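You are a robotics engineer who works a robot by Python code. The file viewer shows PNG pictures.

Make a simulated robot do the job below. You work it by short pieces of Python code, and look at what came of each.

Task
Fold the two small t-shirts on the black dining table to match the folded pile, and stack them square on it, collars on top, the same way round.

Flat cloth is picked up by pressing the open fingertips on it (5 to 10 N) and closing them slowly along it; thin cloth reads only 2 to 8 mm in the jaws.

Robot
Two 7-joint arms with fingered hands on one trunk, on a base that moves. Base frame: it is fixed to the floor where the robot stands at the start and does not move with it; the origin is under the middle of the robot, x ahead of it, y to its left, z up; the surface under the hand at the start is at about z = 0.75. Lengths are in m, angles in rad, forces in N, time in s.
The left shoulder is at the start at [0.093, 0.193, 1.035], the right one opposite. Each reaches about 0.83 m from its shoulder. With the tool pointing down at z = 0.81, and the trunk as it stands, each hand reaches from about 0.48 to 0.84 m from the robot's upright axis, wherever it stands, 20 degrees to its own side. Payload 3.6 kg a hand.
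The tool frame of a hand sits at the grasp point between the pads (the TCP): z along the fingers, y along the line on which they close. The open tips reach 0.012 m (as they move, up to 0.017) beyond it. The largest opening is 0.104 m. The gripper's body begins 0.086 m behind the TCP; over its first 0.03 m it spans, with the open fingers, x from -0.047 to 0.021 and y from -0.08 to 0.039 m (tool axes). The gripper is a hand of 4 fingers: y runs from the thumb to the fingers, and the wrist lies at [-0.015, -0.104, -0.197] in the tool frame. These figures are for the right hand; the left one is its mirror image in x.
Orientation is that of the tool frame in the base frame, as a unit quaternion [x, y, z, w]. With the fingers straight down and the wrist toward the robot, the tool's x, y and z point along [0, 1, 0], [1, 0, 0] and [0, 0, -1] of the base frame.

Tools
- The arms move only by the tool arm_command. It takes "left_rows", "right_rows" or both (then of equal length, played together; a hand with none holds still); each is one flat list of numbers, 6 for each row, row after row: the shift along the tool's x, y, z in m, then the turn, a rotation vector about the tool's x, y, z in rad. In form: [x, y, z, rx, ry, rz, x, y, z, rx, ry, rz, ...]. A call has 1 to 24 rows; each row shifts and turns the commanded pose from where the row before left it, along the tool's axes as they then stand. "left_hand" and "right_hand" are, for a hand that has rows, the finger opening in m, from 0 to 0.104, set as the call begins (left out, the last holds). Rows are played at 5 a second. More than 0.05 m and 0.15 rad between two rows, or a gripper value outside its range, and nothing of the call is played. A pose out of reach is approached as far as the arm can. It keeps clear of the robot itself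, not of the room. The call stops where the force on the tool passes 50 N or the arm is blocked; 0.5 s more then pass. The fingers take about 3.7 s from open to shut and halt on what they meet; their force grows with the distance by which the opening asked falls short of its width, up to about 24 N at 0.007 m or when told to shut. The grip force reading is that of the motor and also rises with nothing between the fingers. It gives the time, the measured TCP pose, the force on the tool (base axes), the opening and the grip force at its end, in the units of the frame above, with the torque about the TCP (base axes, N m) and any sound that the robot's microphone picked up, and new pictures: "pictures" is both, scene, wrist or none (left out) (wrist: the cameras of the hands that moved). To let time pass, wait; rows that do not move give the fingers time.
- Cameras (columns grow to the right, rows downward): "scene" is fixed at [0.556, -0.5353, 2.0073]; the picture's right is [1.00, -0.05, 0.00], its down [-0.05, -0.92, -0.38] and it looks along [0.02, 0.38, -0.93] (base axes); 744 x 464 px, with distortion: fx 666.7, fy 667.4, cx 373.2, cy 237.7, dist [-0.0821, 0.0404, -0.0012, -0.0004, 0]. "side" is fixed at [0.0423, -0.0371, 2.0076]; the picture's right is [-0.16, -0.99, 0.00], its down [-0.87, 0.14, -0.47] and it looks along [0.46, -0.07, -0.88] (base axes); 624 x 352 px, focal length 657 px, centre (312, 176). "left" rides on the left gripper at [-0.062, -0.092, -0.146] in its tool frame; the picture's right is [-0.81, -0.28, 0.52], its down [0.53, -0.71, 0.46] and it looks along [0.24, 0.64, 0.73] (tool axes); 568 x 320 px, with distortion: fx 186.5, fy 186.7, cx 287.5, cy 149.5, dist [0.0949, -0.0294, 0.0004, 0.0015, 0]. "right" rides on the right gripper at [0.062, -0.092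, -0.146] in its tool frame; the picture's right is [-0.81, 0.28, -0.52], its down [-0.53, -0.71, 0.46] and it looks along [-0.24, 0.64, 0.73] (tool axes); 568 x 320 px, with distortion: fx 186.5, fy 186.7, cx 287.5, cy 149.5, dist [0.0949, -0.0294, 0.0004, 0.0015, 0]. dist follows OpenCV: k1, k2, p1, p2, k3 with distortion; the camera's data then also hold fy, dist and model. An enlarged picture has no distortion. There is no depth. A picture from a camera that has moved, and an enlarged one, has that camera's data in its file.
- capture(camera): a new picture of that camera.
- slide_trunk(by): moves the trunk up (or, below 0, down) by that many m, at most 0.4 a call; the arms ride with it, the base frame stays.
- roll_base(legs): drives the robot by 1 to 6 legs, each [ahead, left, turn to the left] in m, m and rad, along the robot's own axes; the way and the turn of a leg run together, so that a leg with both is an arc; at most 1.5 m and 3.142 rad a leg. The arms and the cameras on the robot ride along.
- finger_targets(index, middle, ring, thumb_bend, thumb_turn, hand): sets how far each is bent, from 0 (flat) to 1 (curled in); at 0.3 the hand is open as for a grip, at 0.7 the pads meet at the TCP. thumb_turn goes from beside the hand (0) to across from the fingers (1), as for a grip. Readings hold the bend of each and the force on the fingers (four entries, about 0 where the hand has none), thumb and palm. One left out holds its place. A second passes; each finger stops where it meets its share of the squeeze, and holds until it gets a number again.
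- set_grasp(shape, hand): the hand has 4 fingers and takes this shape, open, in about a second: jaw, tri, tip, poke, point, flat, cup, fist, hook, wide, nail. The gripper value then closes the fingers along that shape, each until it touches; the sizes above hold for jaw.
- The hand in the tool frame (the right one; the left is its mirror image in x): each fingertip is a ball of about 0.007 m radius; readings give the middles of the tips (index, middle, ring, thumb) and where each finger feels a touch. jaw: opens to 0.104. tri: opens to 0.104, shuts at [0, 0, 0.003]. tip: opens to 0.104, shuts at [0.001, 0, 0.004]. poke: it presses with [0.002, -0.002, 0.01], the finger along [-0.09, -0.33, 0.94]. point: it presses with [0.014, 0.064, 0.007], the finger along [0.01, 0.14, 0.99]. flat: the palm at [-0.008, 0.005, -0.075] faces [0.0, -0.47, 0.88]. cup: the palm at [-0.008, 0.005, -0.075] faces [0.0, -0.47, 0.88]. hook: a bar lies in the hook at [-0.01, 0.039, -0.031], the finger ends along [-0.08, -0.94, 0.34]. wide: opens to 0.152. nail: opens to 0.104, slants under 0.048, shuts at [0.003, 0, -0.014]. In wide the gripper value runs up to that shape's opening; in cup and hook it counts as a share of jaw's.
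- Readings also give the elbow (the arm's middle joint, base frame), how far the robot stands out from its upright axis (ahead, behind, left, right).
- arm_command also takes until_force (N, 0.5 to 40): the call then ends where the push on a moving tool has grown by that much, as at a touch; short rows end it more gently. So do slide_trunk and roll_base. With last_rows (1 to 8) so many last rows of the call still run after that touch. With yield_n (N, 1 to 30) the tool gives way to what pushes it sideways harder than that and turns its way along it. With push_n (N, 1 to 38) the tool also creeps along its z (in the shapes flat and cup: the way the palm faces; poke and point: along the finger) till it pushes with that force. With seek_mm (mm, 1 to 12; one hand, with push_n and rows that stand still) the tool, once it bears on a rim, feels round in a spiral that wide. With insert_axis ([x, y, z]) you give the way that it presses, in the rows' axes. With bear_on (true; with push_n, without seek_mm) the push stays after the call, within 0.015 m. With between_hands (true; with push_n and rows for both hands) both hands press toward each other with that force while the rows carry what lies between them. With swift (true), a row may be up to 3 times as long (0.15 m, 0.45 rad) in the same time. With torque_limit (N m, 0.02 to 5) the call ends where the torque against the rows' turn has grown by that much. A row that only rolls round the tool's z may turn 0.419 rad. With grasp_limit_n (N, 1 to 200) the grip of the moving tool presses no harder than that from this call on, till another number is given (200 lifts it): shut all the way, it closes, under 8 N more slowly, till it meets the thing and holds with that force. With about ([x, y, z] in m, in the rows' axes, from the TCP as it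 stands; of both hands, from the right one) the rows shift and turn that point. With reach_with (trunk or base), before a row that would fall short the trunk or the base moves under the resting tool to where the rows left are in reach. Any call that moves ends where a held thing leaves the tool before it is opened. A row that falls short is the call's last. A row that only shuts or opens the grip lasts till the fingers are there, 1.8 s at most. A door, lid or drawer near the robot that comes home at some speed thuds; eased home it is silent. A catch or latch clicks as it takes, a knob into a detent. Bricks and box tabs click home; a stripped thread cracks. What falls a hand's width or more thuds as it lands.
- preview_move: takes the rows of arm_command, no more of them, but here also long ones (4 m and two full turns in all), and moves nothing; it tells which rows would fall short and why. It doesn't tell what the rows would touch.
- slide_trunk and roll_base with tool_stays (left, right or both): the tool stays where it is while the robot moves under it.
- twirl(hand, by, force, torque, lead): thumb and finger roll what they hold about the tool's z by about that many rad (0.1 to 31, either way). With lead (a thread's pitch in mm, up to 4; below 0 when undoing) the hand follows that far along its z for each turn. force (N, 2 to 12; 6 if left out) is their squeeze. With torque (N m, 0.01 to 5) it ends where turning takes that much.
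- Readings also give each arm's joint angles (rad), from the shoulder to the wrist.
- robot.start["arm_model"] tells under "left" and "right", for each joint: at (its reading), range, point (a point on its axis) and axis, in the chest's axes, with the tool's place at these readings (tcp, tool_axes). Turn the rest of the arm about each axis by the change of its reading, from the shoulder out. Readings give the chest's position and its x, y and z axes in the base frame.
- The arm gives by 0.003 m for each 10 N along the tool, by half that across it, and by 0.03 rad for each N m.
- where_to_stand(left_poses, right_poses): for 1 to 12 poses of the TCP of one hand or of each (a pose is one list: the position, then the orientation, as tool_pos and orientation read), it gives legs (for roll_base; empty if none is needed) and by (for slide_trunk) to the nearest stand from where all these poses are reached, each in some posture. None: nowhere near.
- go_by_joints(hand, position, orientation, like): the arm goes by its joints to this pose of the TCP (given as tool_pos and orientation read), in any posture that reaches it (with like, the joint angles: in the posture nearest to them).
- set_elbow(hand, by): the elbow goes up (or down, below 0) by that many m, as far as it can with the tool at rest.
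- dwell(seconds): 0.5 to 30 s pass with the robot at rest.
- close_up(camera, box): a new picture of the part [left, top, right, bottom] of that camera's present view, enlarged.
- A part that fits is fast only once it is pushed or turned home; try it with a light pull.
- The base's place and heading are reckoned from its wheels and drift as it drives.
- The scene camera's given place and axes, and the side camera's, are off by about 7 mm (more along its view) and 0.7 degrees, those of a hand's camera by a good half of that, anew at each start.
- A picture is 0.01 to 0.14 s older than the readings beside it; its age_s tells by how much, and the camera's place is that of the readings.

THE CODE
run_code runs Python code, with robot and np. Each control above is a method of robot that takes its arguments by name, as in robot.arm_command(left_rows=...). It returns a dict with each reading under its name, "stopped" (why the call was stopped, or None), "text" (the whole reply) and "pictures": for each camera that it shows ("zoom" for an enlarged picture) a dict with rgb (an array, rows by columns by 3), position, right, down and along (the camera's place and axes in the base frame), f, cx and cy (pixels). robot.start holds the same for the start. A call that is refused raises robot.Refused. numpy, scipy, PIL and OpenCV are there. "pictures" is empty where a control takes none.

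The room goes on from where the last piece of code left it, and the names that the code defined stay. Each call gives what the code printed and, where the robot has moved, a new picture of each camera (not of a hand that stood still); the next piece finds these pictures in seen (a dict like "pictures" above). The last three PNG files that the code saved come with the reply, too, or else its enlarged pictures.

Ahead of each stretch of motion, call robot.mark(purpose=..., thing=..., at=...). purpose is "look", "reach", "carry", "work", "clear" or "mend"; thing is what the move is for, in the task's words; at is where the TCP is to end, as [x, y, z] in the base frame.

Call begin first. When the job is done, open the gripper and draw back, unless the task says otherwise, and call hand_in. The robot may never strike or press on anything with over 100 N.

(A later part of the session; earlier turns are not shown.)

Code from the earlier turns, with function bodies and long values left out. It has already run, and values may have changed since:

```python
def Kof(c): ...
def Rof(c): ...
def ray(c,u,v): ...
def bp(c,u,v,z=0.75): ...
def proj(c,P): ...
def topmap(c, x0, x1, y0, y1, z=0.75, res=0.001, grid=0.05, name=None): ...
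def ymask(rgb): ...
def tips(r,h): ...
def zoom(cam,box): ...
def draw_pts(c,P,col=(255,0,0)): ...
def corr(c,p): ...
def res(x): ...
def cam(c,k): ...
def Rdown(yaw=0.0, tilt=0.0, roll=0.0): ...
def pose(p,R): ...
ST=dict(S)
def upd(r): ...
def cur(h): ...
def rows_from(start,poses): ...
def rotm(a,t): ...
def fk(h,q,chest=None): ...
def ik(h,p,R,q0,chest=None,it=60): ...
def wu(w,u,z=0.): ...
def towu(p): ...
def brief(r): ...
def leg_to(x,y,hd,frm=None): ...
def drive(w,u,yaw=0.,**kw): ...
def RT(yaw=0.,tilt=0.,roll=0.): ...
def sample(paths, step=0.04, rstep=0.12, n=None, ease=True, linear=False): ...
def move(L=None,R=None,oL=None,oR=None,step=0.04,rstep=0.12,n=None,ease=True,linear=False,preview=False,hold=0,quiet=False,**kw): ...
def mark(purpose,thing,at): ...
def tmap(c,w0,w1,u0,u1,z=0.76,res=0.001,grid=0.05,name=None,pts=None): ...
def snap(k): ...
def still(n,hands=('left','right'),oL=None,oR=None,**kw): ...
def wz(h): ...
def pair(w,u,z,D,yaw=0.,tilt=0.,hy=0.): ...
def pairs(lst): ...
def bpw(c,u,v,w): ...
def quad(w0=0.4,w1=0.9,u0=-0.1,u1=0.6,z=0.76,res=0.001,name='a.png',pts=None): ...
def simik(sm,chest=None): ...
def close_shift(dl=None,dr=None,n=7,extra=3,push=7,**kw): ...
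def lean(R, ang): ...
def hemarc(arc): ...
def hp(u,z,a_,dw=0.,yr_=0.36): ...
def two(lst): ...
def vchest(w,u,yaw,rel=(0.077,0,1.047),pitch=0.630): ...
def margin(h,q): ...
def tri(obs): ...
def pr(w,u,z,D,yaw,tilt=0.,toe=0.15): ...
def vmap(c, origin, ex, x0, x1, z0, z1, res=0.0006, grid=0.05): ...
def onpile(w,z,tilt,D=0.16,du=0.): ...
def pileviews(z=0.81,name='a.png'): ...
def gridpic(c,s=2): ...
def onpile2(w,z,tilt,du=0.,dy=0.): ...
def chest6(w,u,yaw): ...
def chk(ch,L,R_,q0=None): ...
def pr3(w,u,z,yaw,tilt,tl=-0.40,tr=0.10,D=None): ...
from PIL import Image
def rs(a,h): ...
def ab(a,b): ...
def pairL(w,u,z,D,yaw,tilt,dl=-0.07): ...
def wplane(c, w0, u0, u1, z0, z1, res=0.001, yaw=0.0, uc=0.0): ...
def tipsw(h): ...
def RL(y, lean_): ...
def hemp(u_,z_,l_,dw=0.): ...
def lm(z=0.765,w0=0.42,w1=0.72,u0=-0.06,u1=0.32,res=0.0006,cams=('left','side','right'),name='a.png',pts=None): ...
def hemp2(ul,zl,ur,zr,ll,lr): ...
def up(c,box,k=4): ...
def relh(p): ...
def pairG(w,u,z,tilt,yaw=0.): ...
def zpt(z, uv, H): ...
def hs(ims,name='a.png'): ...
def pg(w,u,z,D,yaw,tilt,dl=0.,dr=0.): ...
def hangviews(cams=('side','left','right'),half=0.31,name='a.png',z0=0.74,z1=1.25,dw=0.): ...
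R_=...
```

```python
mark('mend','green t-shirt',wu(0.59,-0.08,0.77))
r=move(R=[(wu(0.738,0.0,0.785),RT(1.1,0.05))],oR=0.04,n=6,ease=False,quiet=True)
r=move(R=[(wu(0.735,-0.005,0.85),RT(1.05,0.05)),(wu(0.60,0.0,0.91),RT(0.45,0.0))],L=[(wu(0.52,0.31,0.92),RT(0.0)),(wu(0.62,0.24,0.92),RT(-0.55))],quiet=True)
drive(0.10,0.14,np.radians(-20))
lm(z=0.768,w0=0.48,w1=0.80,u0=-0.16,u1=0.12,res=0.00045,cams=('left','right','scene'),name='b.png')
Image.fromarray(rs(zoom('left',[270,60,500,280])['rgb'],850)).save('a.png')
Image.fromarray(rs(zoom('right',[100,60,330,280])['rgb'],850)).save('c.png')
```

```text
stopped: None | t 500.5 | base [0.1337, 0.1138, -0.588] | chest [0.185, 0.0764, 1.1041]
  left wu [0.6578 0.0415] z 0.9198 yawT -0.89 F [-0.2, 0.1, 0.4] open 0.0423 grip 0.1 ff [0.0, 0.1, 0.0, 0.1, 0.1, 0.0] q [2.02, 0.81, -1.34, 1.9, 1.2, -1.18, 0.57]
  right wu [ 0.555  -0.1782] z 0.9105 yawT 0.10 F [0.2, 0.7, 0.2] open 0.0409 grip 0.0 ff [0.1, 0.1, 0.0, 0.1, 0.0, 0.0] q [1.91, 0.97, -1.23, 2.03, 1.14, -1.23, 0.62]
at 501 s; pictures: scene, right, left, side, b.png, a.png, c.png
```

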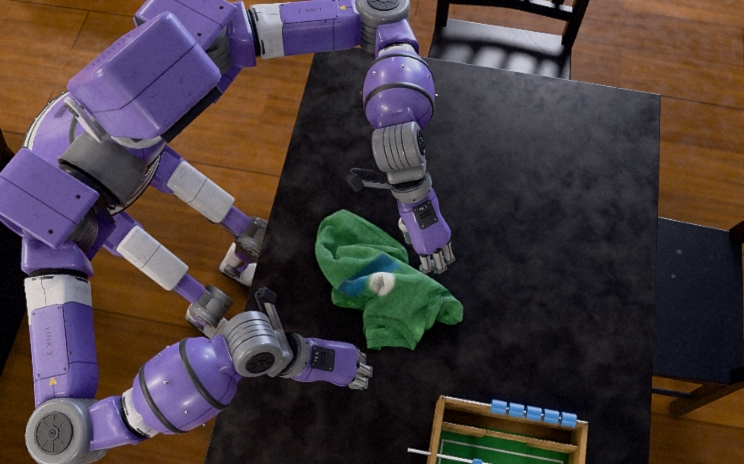

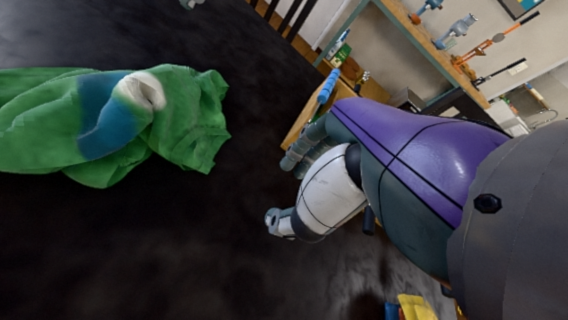

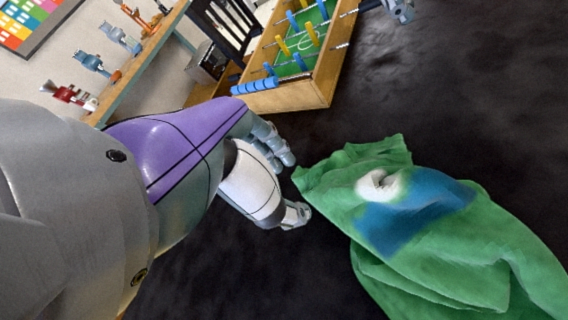

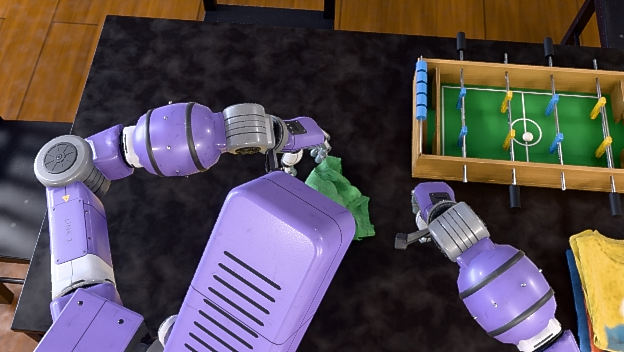

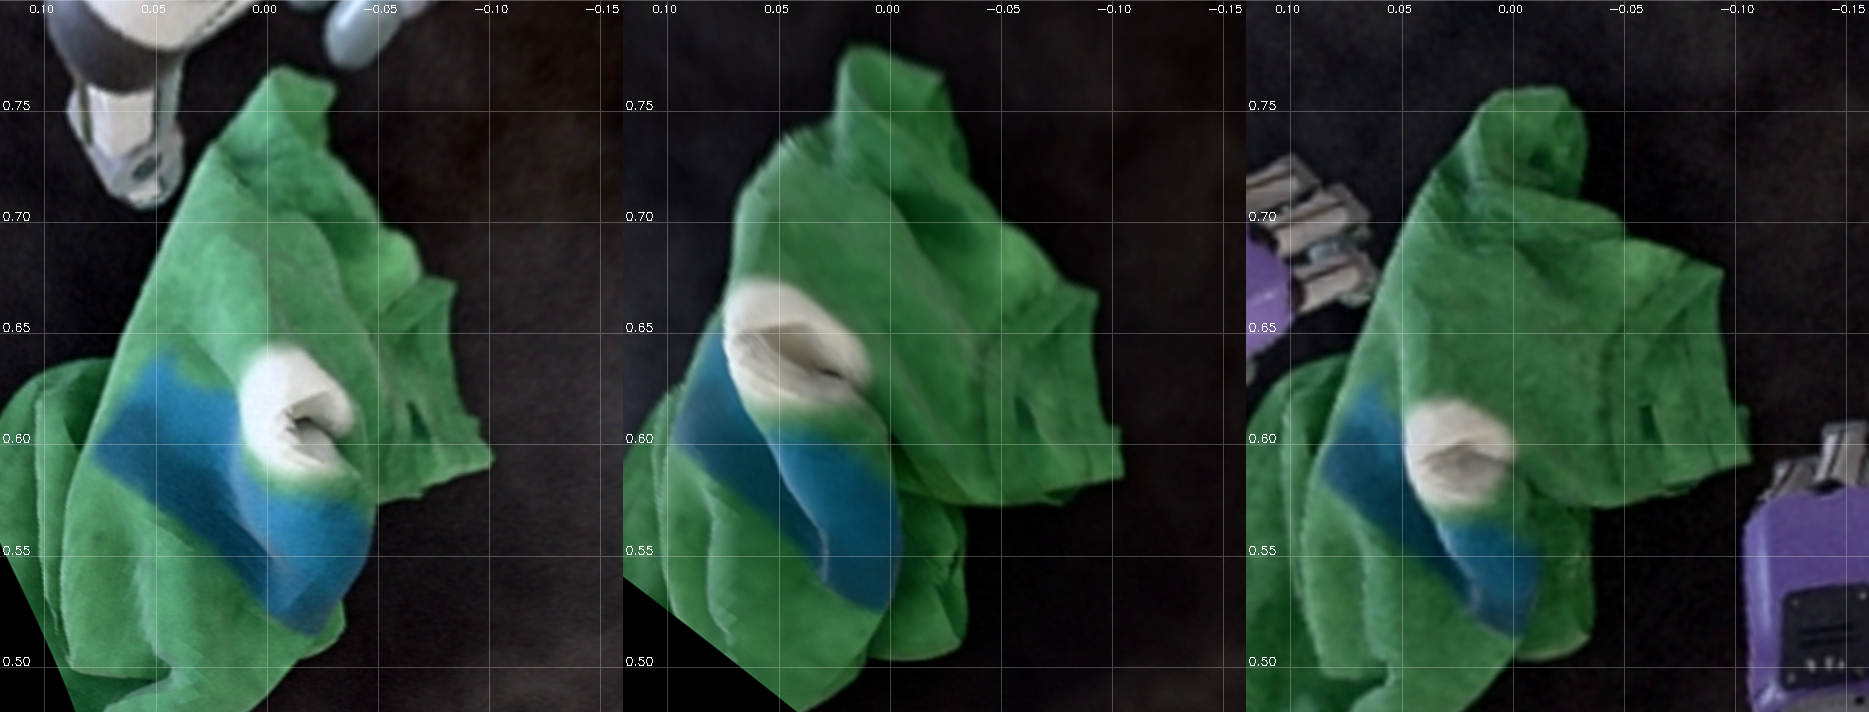

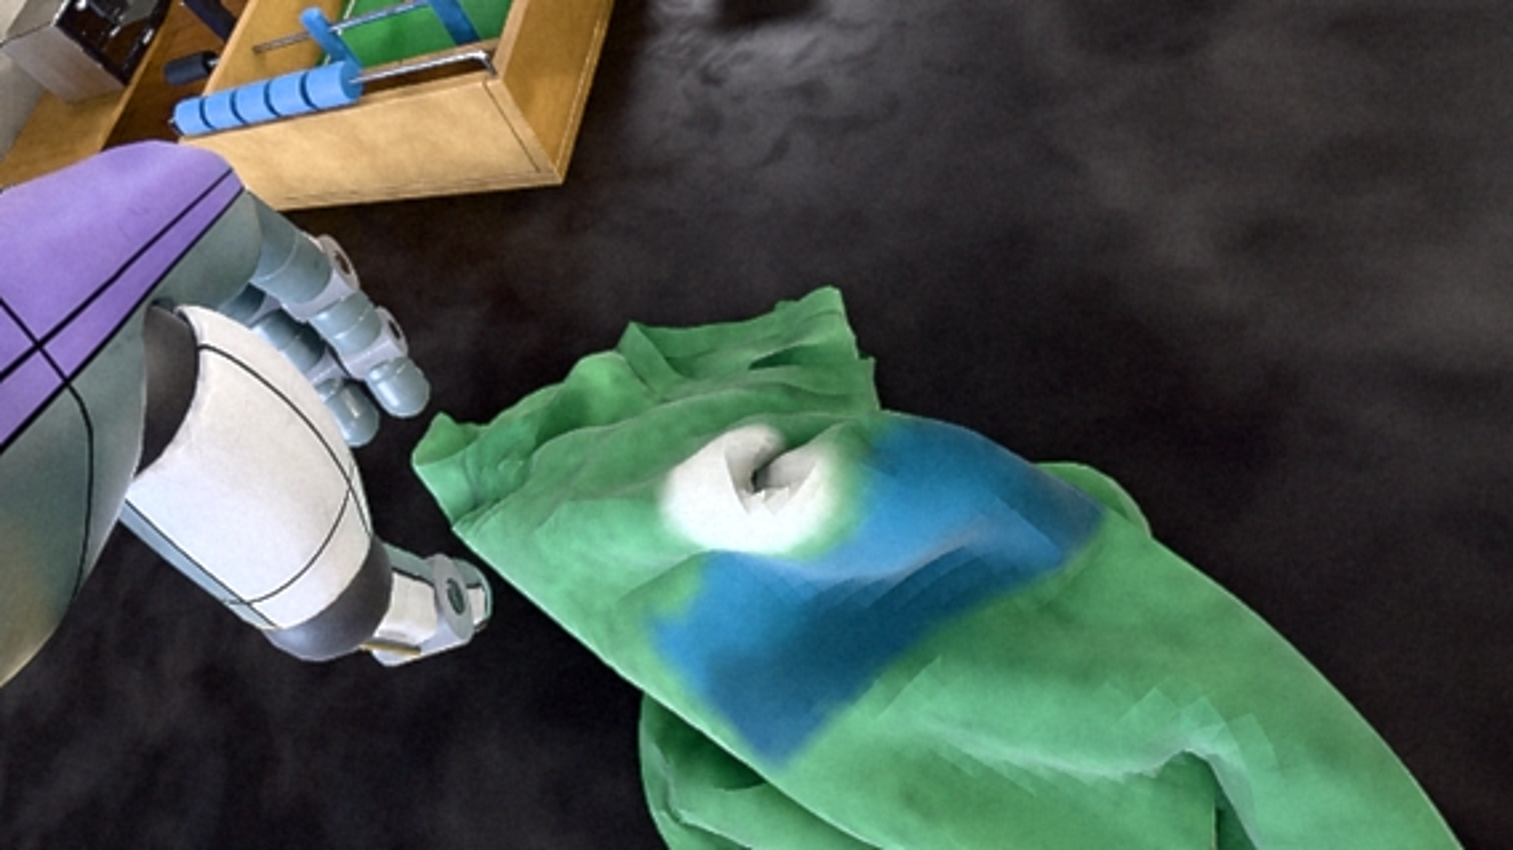

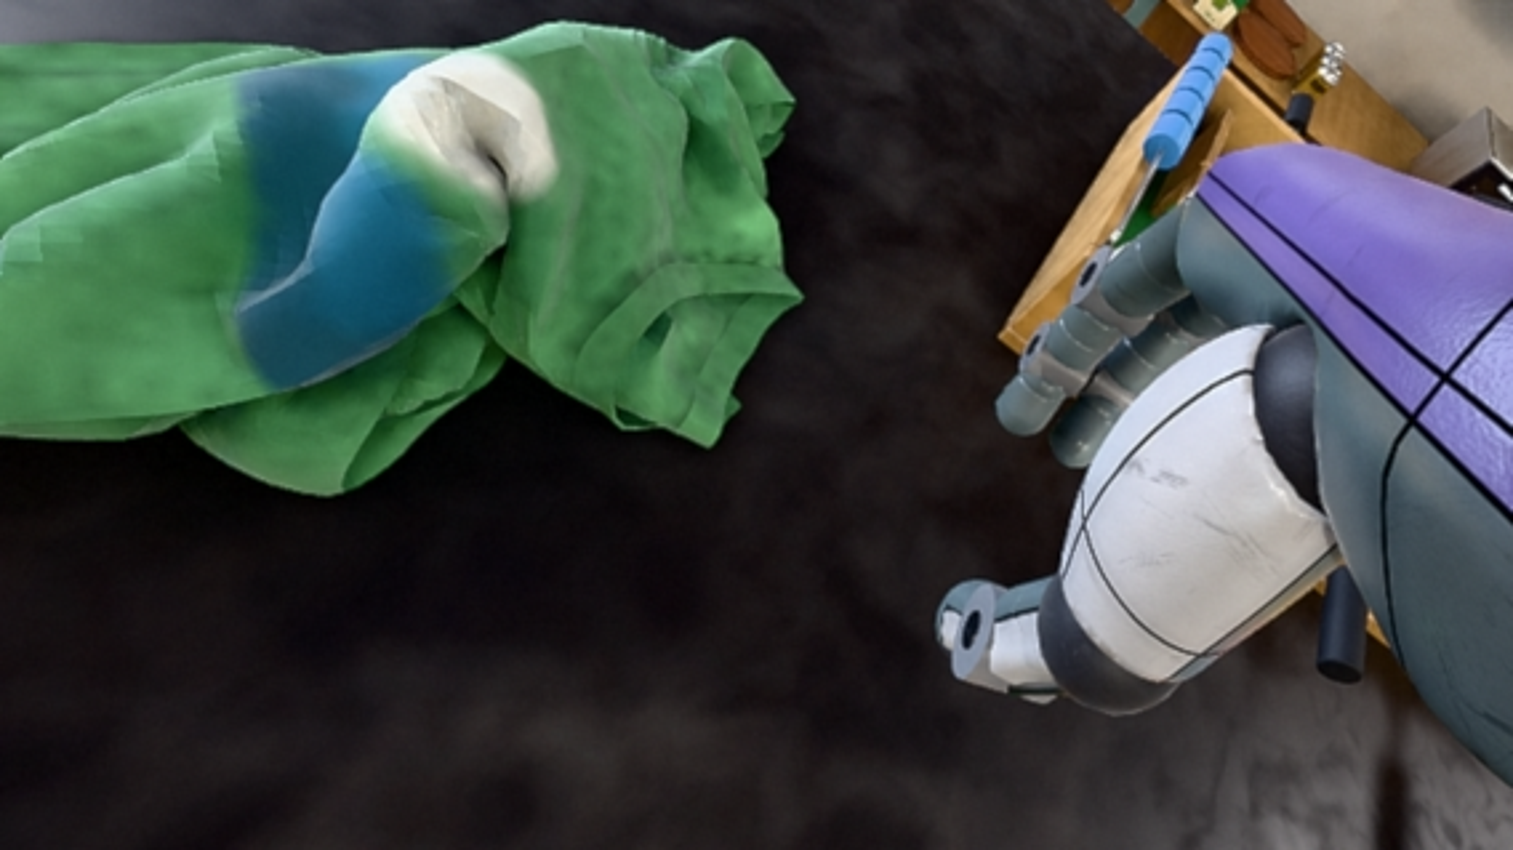

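```python
pL=np.array([0.700,-0.020]); pR=np.array([0.588,-0.064]); yl,yr=-0.98,0.2
L=[(wu(0.695,-0.005,0.85),RT(yl)),(wu(*pL,0.81),RT(yl)),(wu(*pL,0.785),RT(yl))]
R_=[(wu(0.58,-0.09,0.85),RT(yr)),(wu(*pR,0.81),RT(yr)),(wu(*pR,0.782),RT(yr))]
sm=move(L=L,R=R_,preview=True,step=0.03)
pv=robot.preview_move(**{h+'_rows':rows_from(cur(h),sm[h]) for h in sm})
if 'every row is in reach' in pv['text']:
    r=move(L=L,R=R_,oL=0.037,oR=0.04,step=0.03)
    print(tipsw('left'),tipsw('right'))
    hs([rs(zoom('left',[200,100,460,320])['rgb'],520),rs(zoom('right',[120,100,380,320])['rgb'],520)])
```

```text
N 8 ['every row is in reach']
stopped: None | t 502.6 | base [0.1339, 0.1137, -0.589] | chest [0.1852, 0.0759, 1.1038]
  left wu [ 0.7002 -0.0203] z 0.7848 yawT -0.98 F [-0.1, -0.2, 0.2] open 0.0378 grip 0.0 ff [0.1, 0.0, 0.0, 0.0, 0.0, 0.0] q [1.83, 0.57, -1.44, 1.49, 1.09, -0.89, 0.36]
  right wu [ 0.5885 -0.0645] z 0.7821 yawT 0.20 F [0.4, 0.3, 0.3] open 0.0409 grip 0.1 ff [0.0, 0.0, 0.0, 0.0, 0.0, 0.0] q [1.7, 0.65, -1.39, 1.91, 0.76, -1.11, 0.79]
[[0.71, -0.045, 0.781], [0.723, -0.035, 0.781], [0.737, -0.027, 0.784], [0.685, 0.002, 0.781]] [[0.614, -0.053, 0.778], [0.618, -0.07, 0.778], [0.621, -0.086, 0.782], [0.561, -0.069, 0.78]]
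at 503 s; pictures: scene, right, left, side, a.png
```

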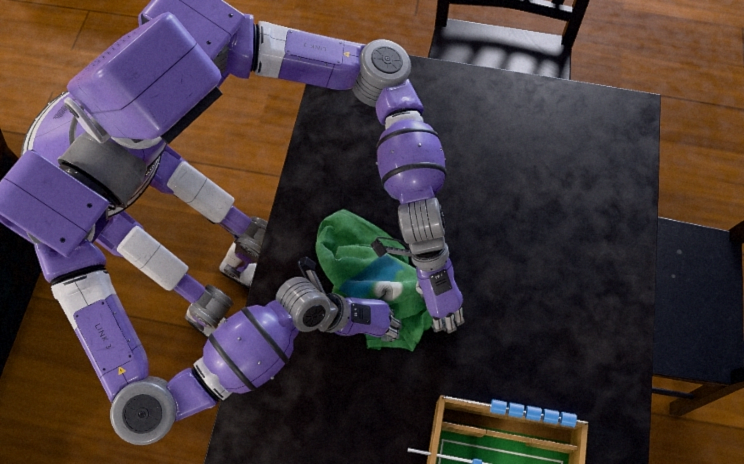

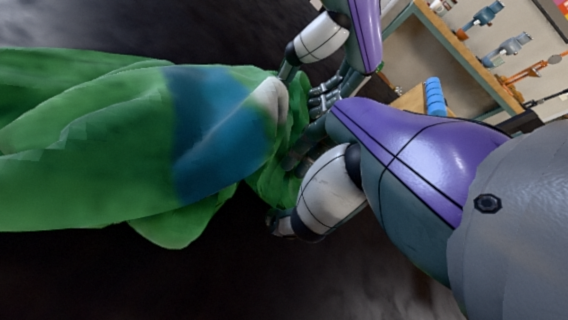

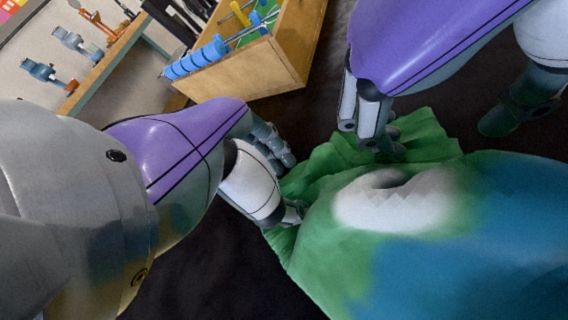

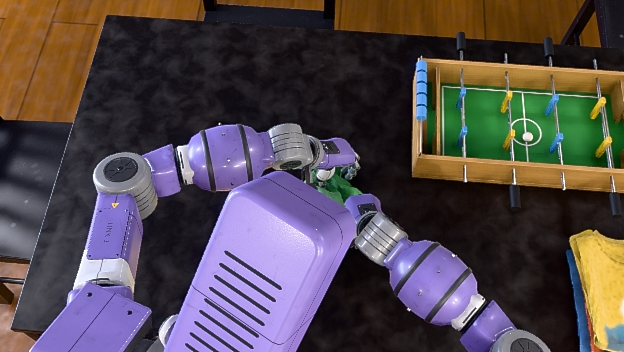

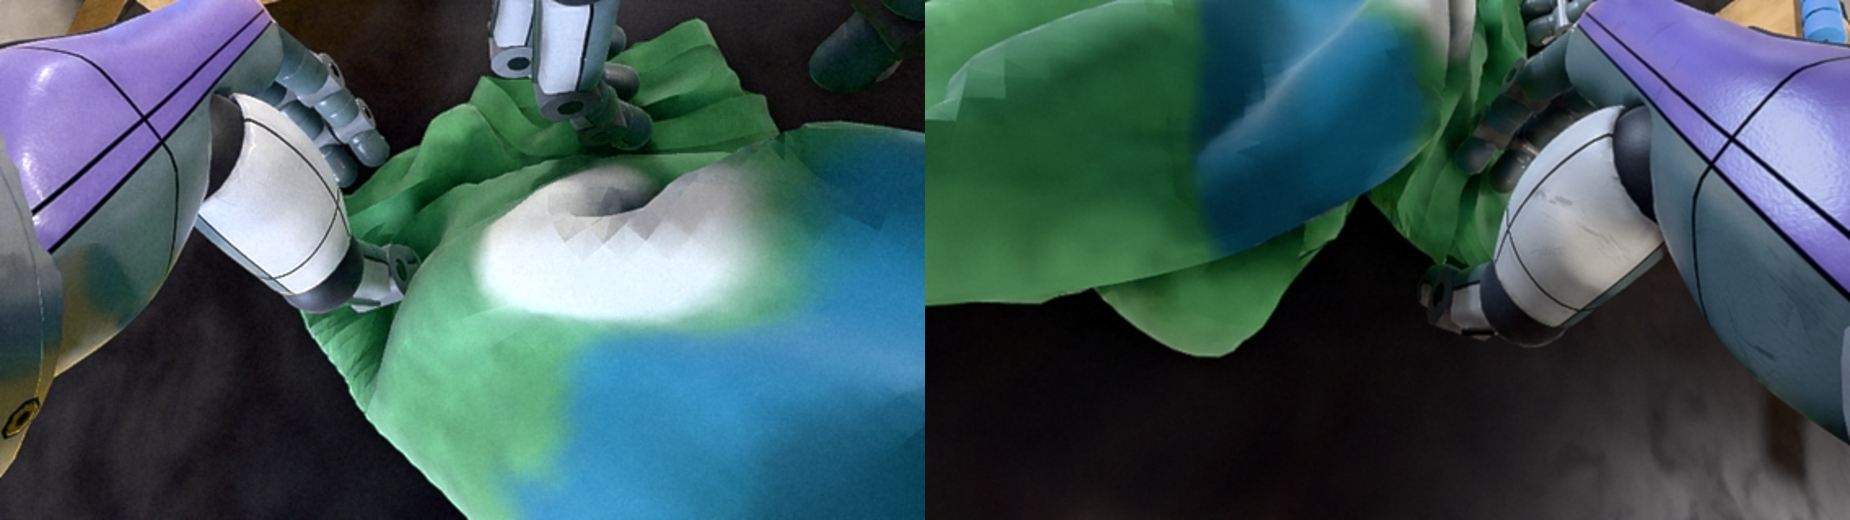

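```python
still(8,push_n=7)
close_shift(-0.012,0.012,n=7)
hs([rs(zoom('left',[200,100,460,320])['rgb'],520),rs(zoom('right',[120,100,380,320])['rgb'],520)])
```

```text
stopped: None | t 505.0 | base [0.1339, 0.1137, -0.589] | chest [0.1847, 0.0763, 1.1038]
  left wu [ 0.6997 -0.0201] z 0.7737 yawT -0.98 F [-0.2, -0.1, 4.7] open 0.0367 grip 0.0 ff [0.0, 0.0, 0.0, 0.0, 0.0, 0.1] q [1.8, 0.56, -1.44, 1.48, 1.08, -0.88, 0.36]
  right wu [ 0.5887 -0.0639] z 0.7658 yawT 0.20 F [0.2, 1.0, 5.5] open 0.0406 grip 0.1 ff [0.0, 0.1, 0.0, 0.0, 0.0, 0.0] q [1.66, 0.64, -1.4, 1.89, 0.72, -1.07, 0.79]
stopped: None | t 507.6 | base [0.1339, 0.1137, -0.589] | chest [0.1845, 0.0761, 1.1038]
  left wu [ 0.6932 -0.0122] z 0.7733 yawT -0.98 F [-0.6, -1.5, 6.2] open 0.0 grip 24.2 ff [0.0, 0.1, 0.0, 0.0, 0.1, 0.1] q [1.79, 0.59, -1.44, 1.53, 1.06, -0.88, 0.38]
  right wu [ 0.6002 -0.0619] z 0.7664 yawT 0.20 F [1.0, -0.9, 6.7] open 0.0 grip 24.0 ff [0.0, 0.0, 0.0, 0.0, 0.0, 0.1] q [1.67, 0.61, -1.4, 1.84, 0.74, -1.07, 0.77]
left [[-0.0056, 0.0031, 0.0036], [0.0115, 0.0024, 0.0039], [0.028, 0.0012, 0.0007], [0.0001, -0.0135, 0.0024]]
right [[0.0086, 0.0059, 0.0059], [-0.0122, 0.0026, 0.0038], [-0.0262, -0.0008, 0.0011], [0.0, -0.007, 0.0028]]
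at 509 s; pictures: scene, right, left, side, a.png
```

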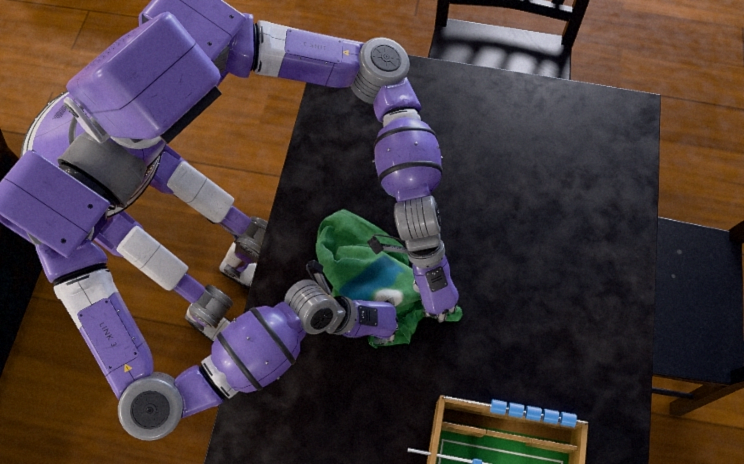

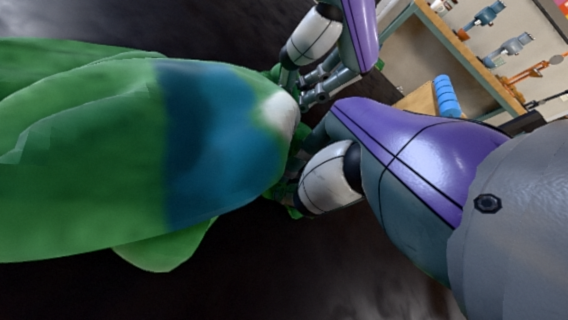

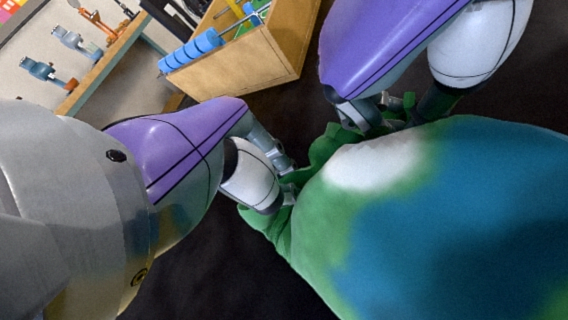

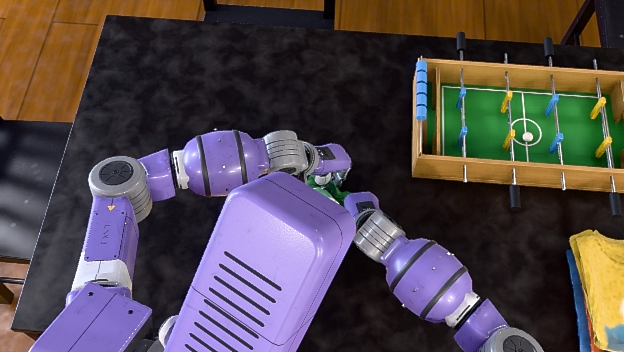

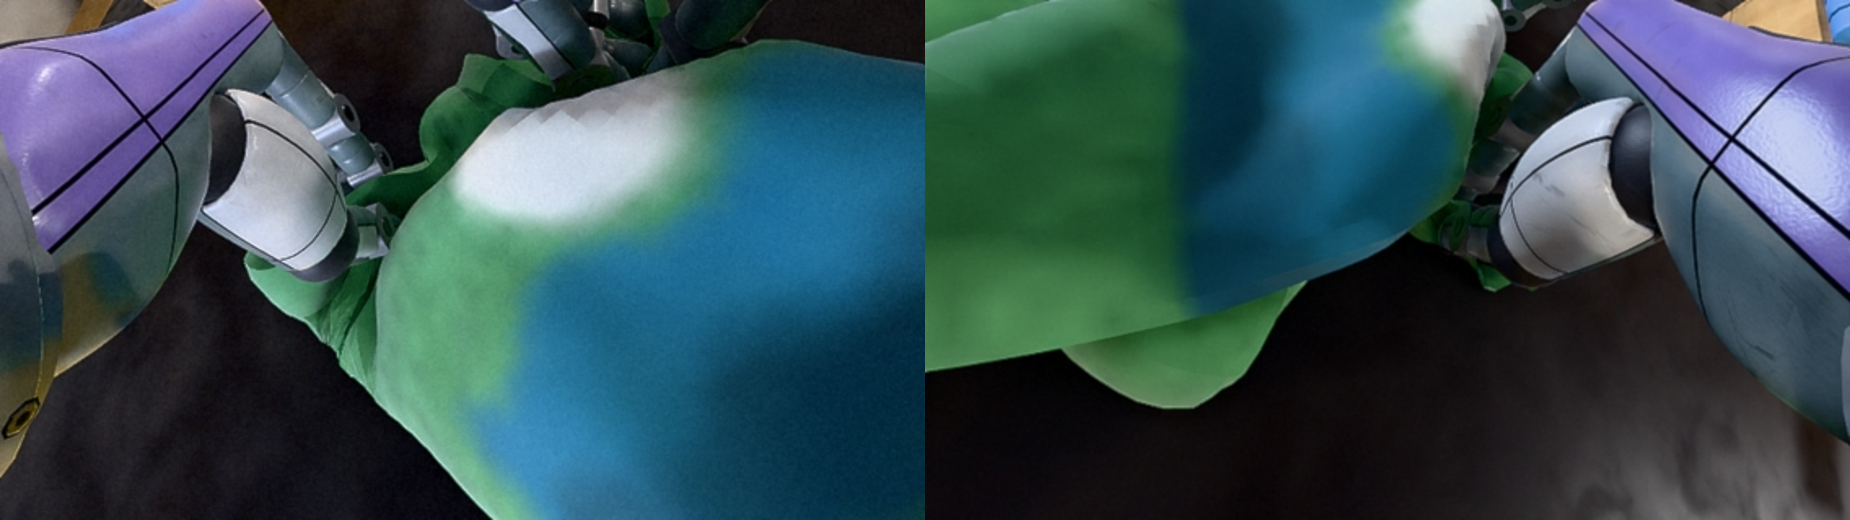

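```python
def pq(w,u,z,D,yaw,yl_,yr_,tilt=0.):
    a,b=pair(w,u,z,D,yaw,tilt); return (a[0],RT(yl_,tilt)),(b[0],RT(yr_,tilt))
P=two([pq(0.647,-0.037,0.81,0.107,-1.08,-0.98,0.2),pq(0.645,-0.03,0.92,0.122,-0.9,-0.95,0.05,0.08),pq(0.64,-0.02,1.08,0.135,-0.6,-0.8,-0.05,0.25),pq(0.64,-0.02,1.25,0.14,-0.42,-0.70,-0.10,0.45)])
sm=move(**P,preview=True)
pv=robot.preview_move(**{h+'_rows':rows_from(cur(h),sm[h]) for h in sm})
if 'every row is in reach' in pv['text']:
    mark('mend','green t-shirt',wu(0.64,-0.02,1.25))
    r=move(**P,step=0.035)
    hangviews(z1=1.32,half=0.28)
```

```text
N 15 ['every row is in reach']
stopped: None | t 517.3 | base [0.1339, 0.1137, -0.589] | chest [0.1854, 0.0758, 1.1036]
  left wu [0.6681 0.0445] z 1.2466 yawT -0.70 F [-1.7, -3.1, -0.2] open 0.0 grip 24.3 ff [0.1, 0.1, 0.1, 0.1, 0.0, 0.0] q [2.5, 0.72, -1.06, 1.74, 1.28, -1.42, 0.68]
  right wu [ 0.6149 -0.0818] z 1.2468 yawT -0.10 F [2.0, 3.3, -0.3] open 0.0 grip 23.6 ff [0.1, 0.0, 0.1, 0.0, 0.0, 0.0] q [2.46, 0.48, -0.97, 1.73, 1.05, -1.64, 0.87]
at 519 s; pictures: scene, right, left, side, a.png
```

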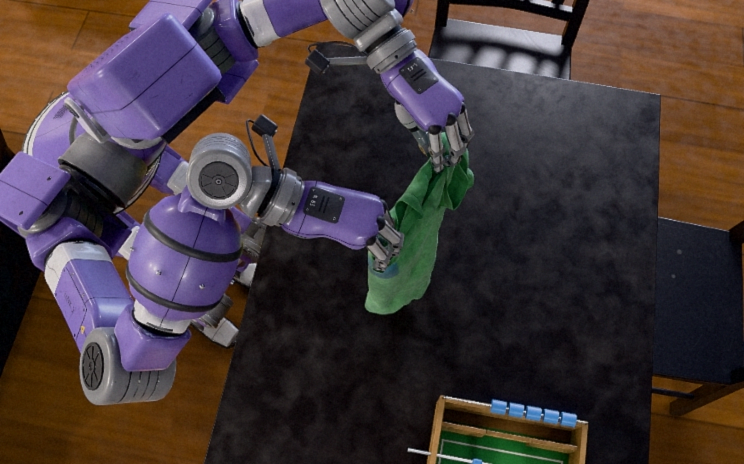

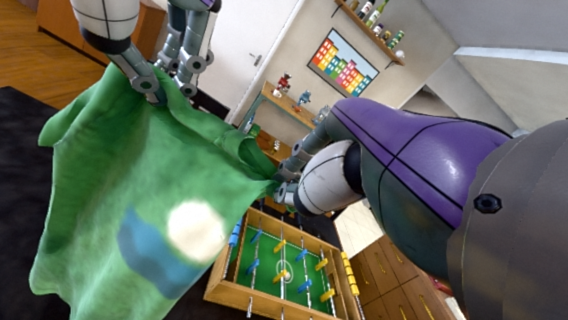

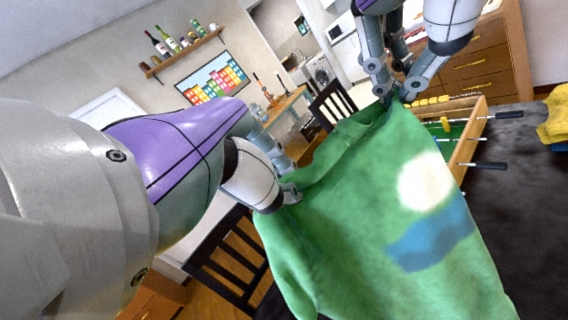

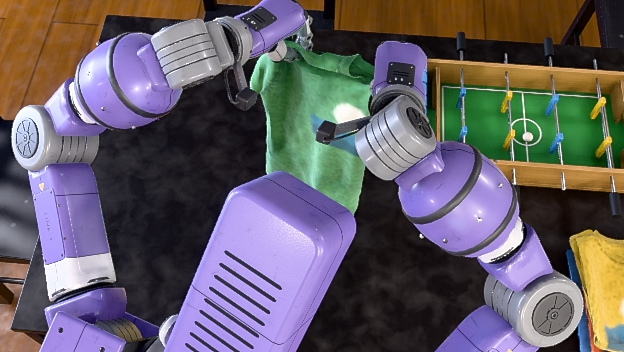

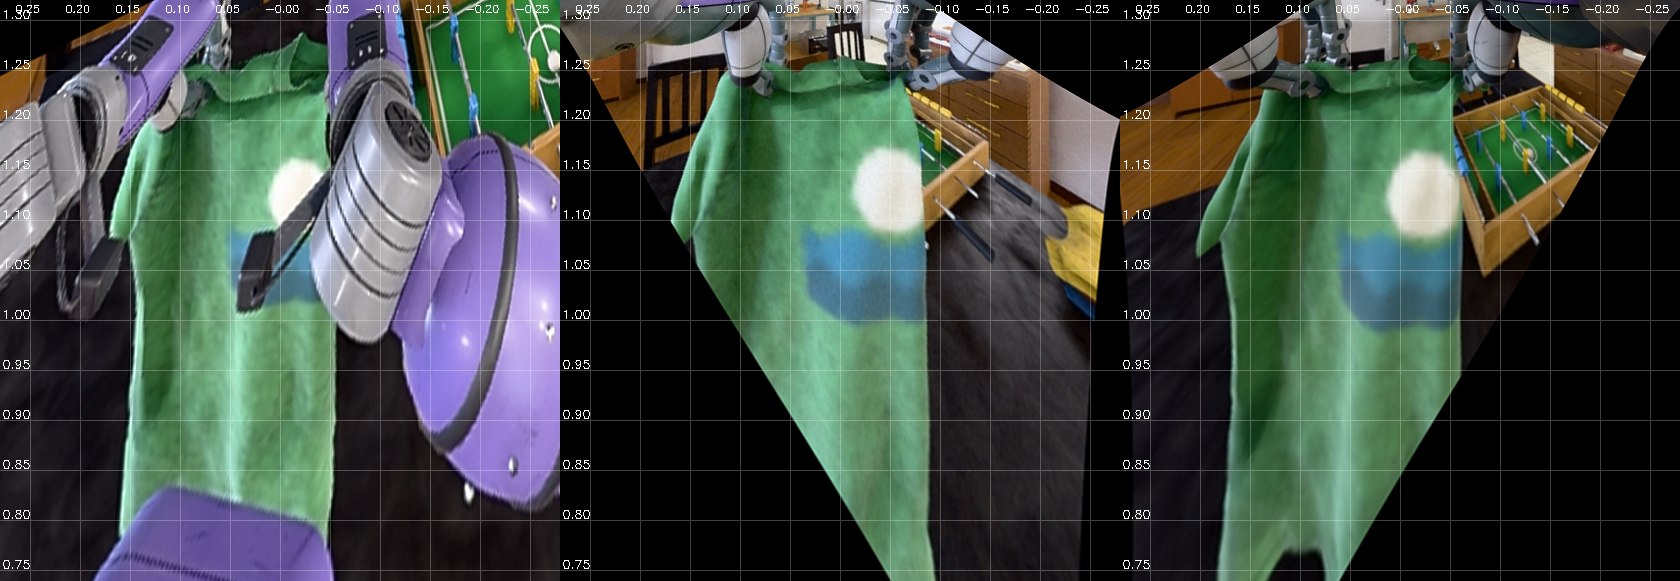

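```python
r=move(**two([pq(0.642,-0.02,1.262,0.128,-0.40,-0.70,-0.05,0.45)]),n=3)
mark('mend','green t-shirt',wu(0.55,0.17,1.0))
drive(0.07,0.235,0.0)
Image.fromarray(rs(zoom('scene',[330,0,560,230])['rgb'],850)).save('a.png')
Image.fromarray(rs(zoom('right',[0,60,330,320])['rgb'],700)).save('b.png')
```

```text
stopped: None | t 520.0 | base [0.1339, 0.1137, -0.589] | chest [0.1853, 0.0758, 1.1036]
  left wu [0.6671 0.0392] z 1.2612 yawT -0.70 F [-0.3, -1.2, -0.7] open 0.0 grip 24.0 ff [0.0, 0.0, 0.0, 0.1, 0.1, 0.1] q [2.53, 0.69, -1.05, 1.7, 1.27, -1.43, 0.68]
  right wu [ 0.6171 -0.0799] z 1.2611 yawT -0.05 F [0.8, 1.3, -0.4] open 0.0 grip 24.3 ff [0.1, 0.0, 0.0, 0.0, 0.0, 0.0] q [2.48, 0.47, -0.95, 1.69, 1.08, -1.61, 0.81]
stopped: None | t 522.2 | base [0.1206, 0.2083, -0.235] | chest [0.1852, 0.1944, 1.1036]
  left wu [0.6359 0.3305] z 1.2612 yawT -0.35 F [0.1, -1.4, 0.0] open 0.0 grip 23.8 ff [0.0, 0.1, 0.0, 0.0, 0.0, 0.0] q [2.53, 0.69, -1.05, 1.7, 1.27, -1.43, 0.67]
  right wu [0.6289 0.2015] z 1.2609 yawT 0.30 F [0.4, 1.5, -0.2] open 0.0 grip 23.8 ff [0.0, 0.1, 0.0, 0.1, 0.1, 0.0] q [2.47, 0.47, -0.95, 1.7, 1.07, -1.61, 0.81]
at 525 s; pictures: scene, right, left, side, a.png, b.png
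```

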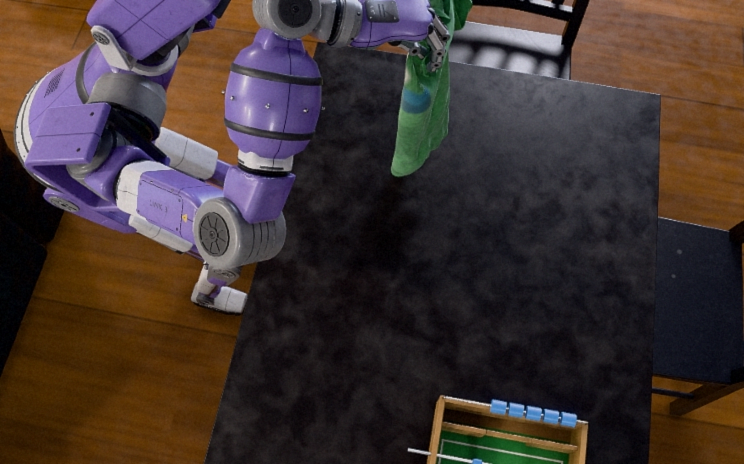

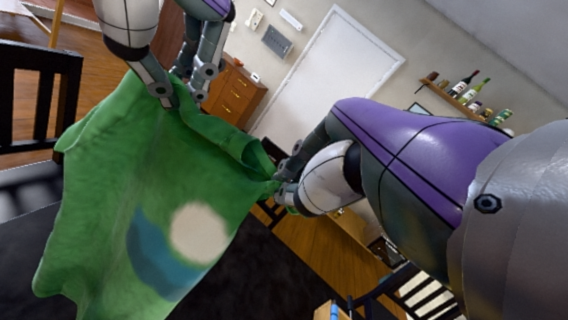

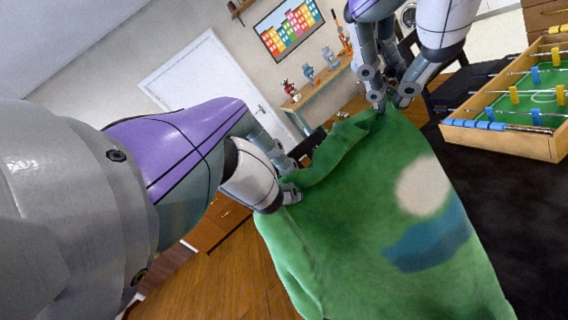

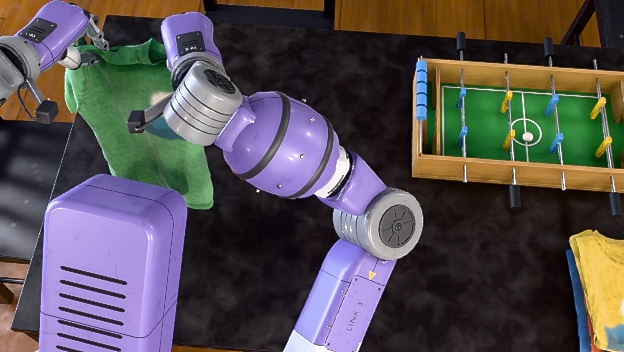

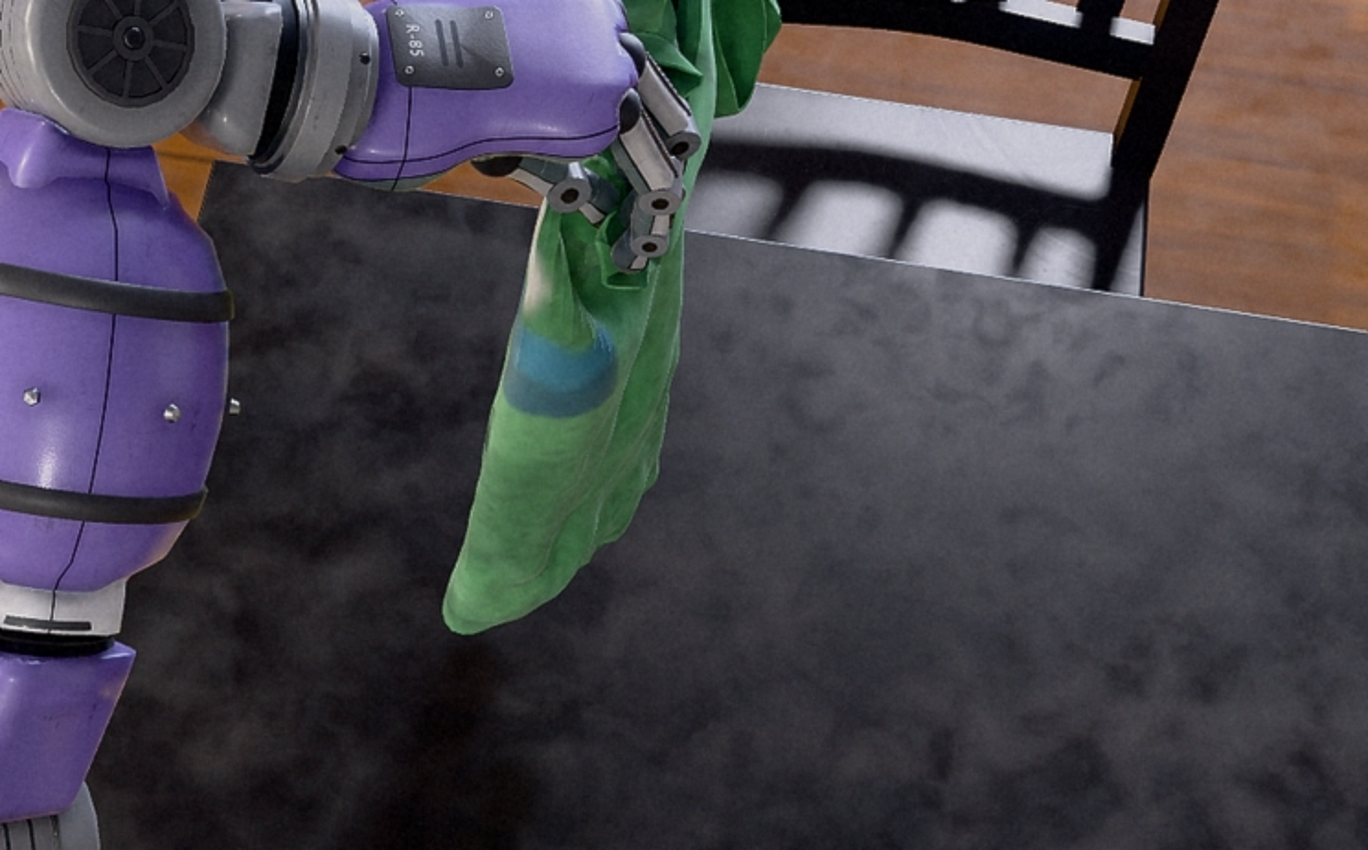

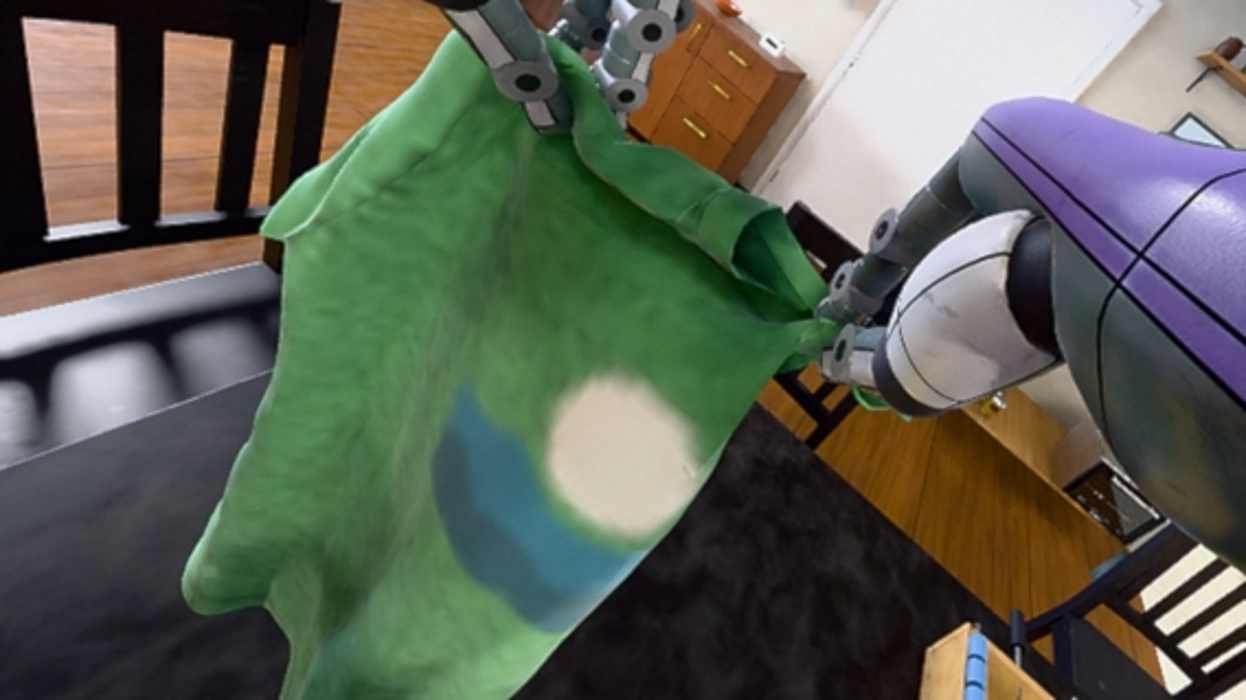

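```python
cs={k:snap(k) for k in('scene','side','left','right')}
hs([rs(cs['scene']['rgb'],520),rs(cs['side']['rgb'],520)],'a.png')
hs([rs(cs['left']['rgb'],540),rs(cs['right']['rgb'],540)],'b.png')
hangviews(name='c.png',z0=0.74,z1=1.3)
print(ST['text'] if 'text' in ST else '')
```

```text
clock: 522.2
left_tool_pos: [0.6964, 0.1693, 1.2612]
left_orientation: [0.861, 0.457, 0.106, 0.198]
left_wrist_force: [0.1, -1.4, 0.0]
left_ft_torque: [0.08, 0.07, 0.01]
left_opening: 0.0
left_grip_force: 23.8
left_shape: jaw
left_bend: [0.7, 0.7, 0.72, 0.67, 1.0]
left_finger forces: [0.0, 0.1, 0.0, 0.0, 0.0, 0.0]
left_fingertips: [[-0.0067, 0.0032, 0.0044], [0.0107, 0.0039, 0.0053], [0.0273, -0.0003, 0.0006], [0.0005, -0.0111, 0.0027]]
left_joint angles: [2.529, 0.688, -1.051, 1.698, 1.271, -1.429, 0.672]
left_elbow: [0.516, 0.496, 1.202]
right_tool_pos: [0.6588, 0.0457, 1.2609]
right_orientation: [0.669, 0.708, 0.162, 0.157]
right_wrist_force: [0.4, 1.5, -0.2]
right_ft_torque: [-0.03, 0.01, -0.05]
right_opening: 0.0
right_grip_force: 23.8
right_shape: jaw
right_bend: [0.67, 0.7, 0.72, 0.7, 1.0]
right_finger forces: [0.0, 0.1, 0.0, 0.1, 0.1, 0.0]
right_fingertips: [[0.0077, 0.0073, 0.0049], [-0.0082, 0.0055, 0.005], [-0.0262, -0.0008, 0.0011], [0.0004, -0.0057, 0.0031]]
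right_joint angles: [2.473, 0.469, -0.953, 1.696, 1.073, -1.607, 0.812]
right_elbow: [0.389, -0.177, 1.201]
trunk travel left (down, up): [-0.324, 0.213]
robot x, y, heading: [0.1206, 0.2083, -0.235]
stands out: [0.6, 0.28, 0.45, 0.39]
chest position: [0.1852, 0.1944, 1.1036]
chest axes: [[0.8146, -0.1975, -0.5453], [0.2353, 0.9719, -0.0004], [0.5301, -0.128, 0.8382]]
at 525 s; pictures: a.png, b.png, c.png
```

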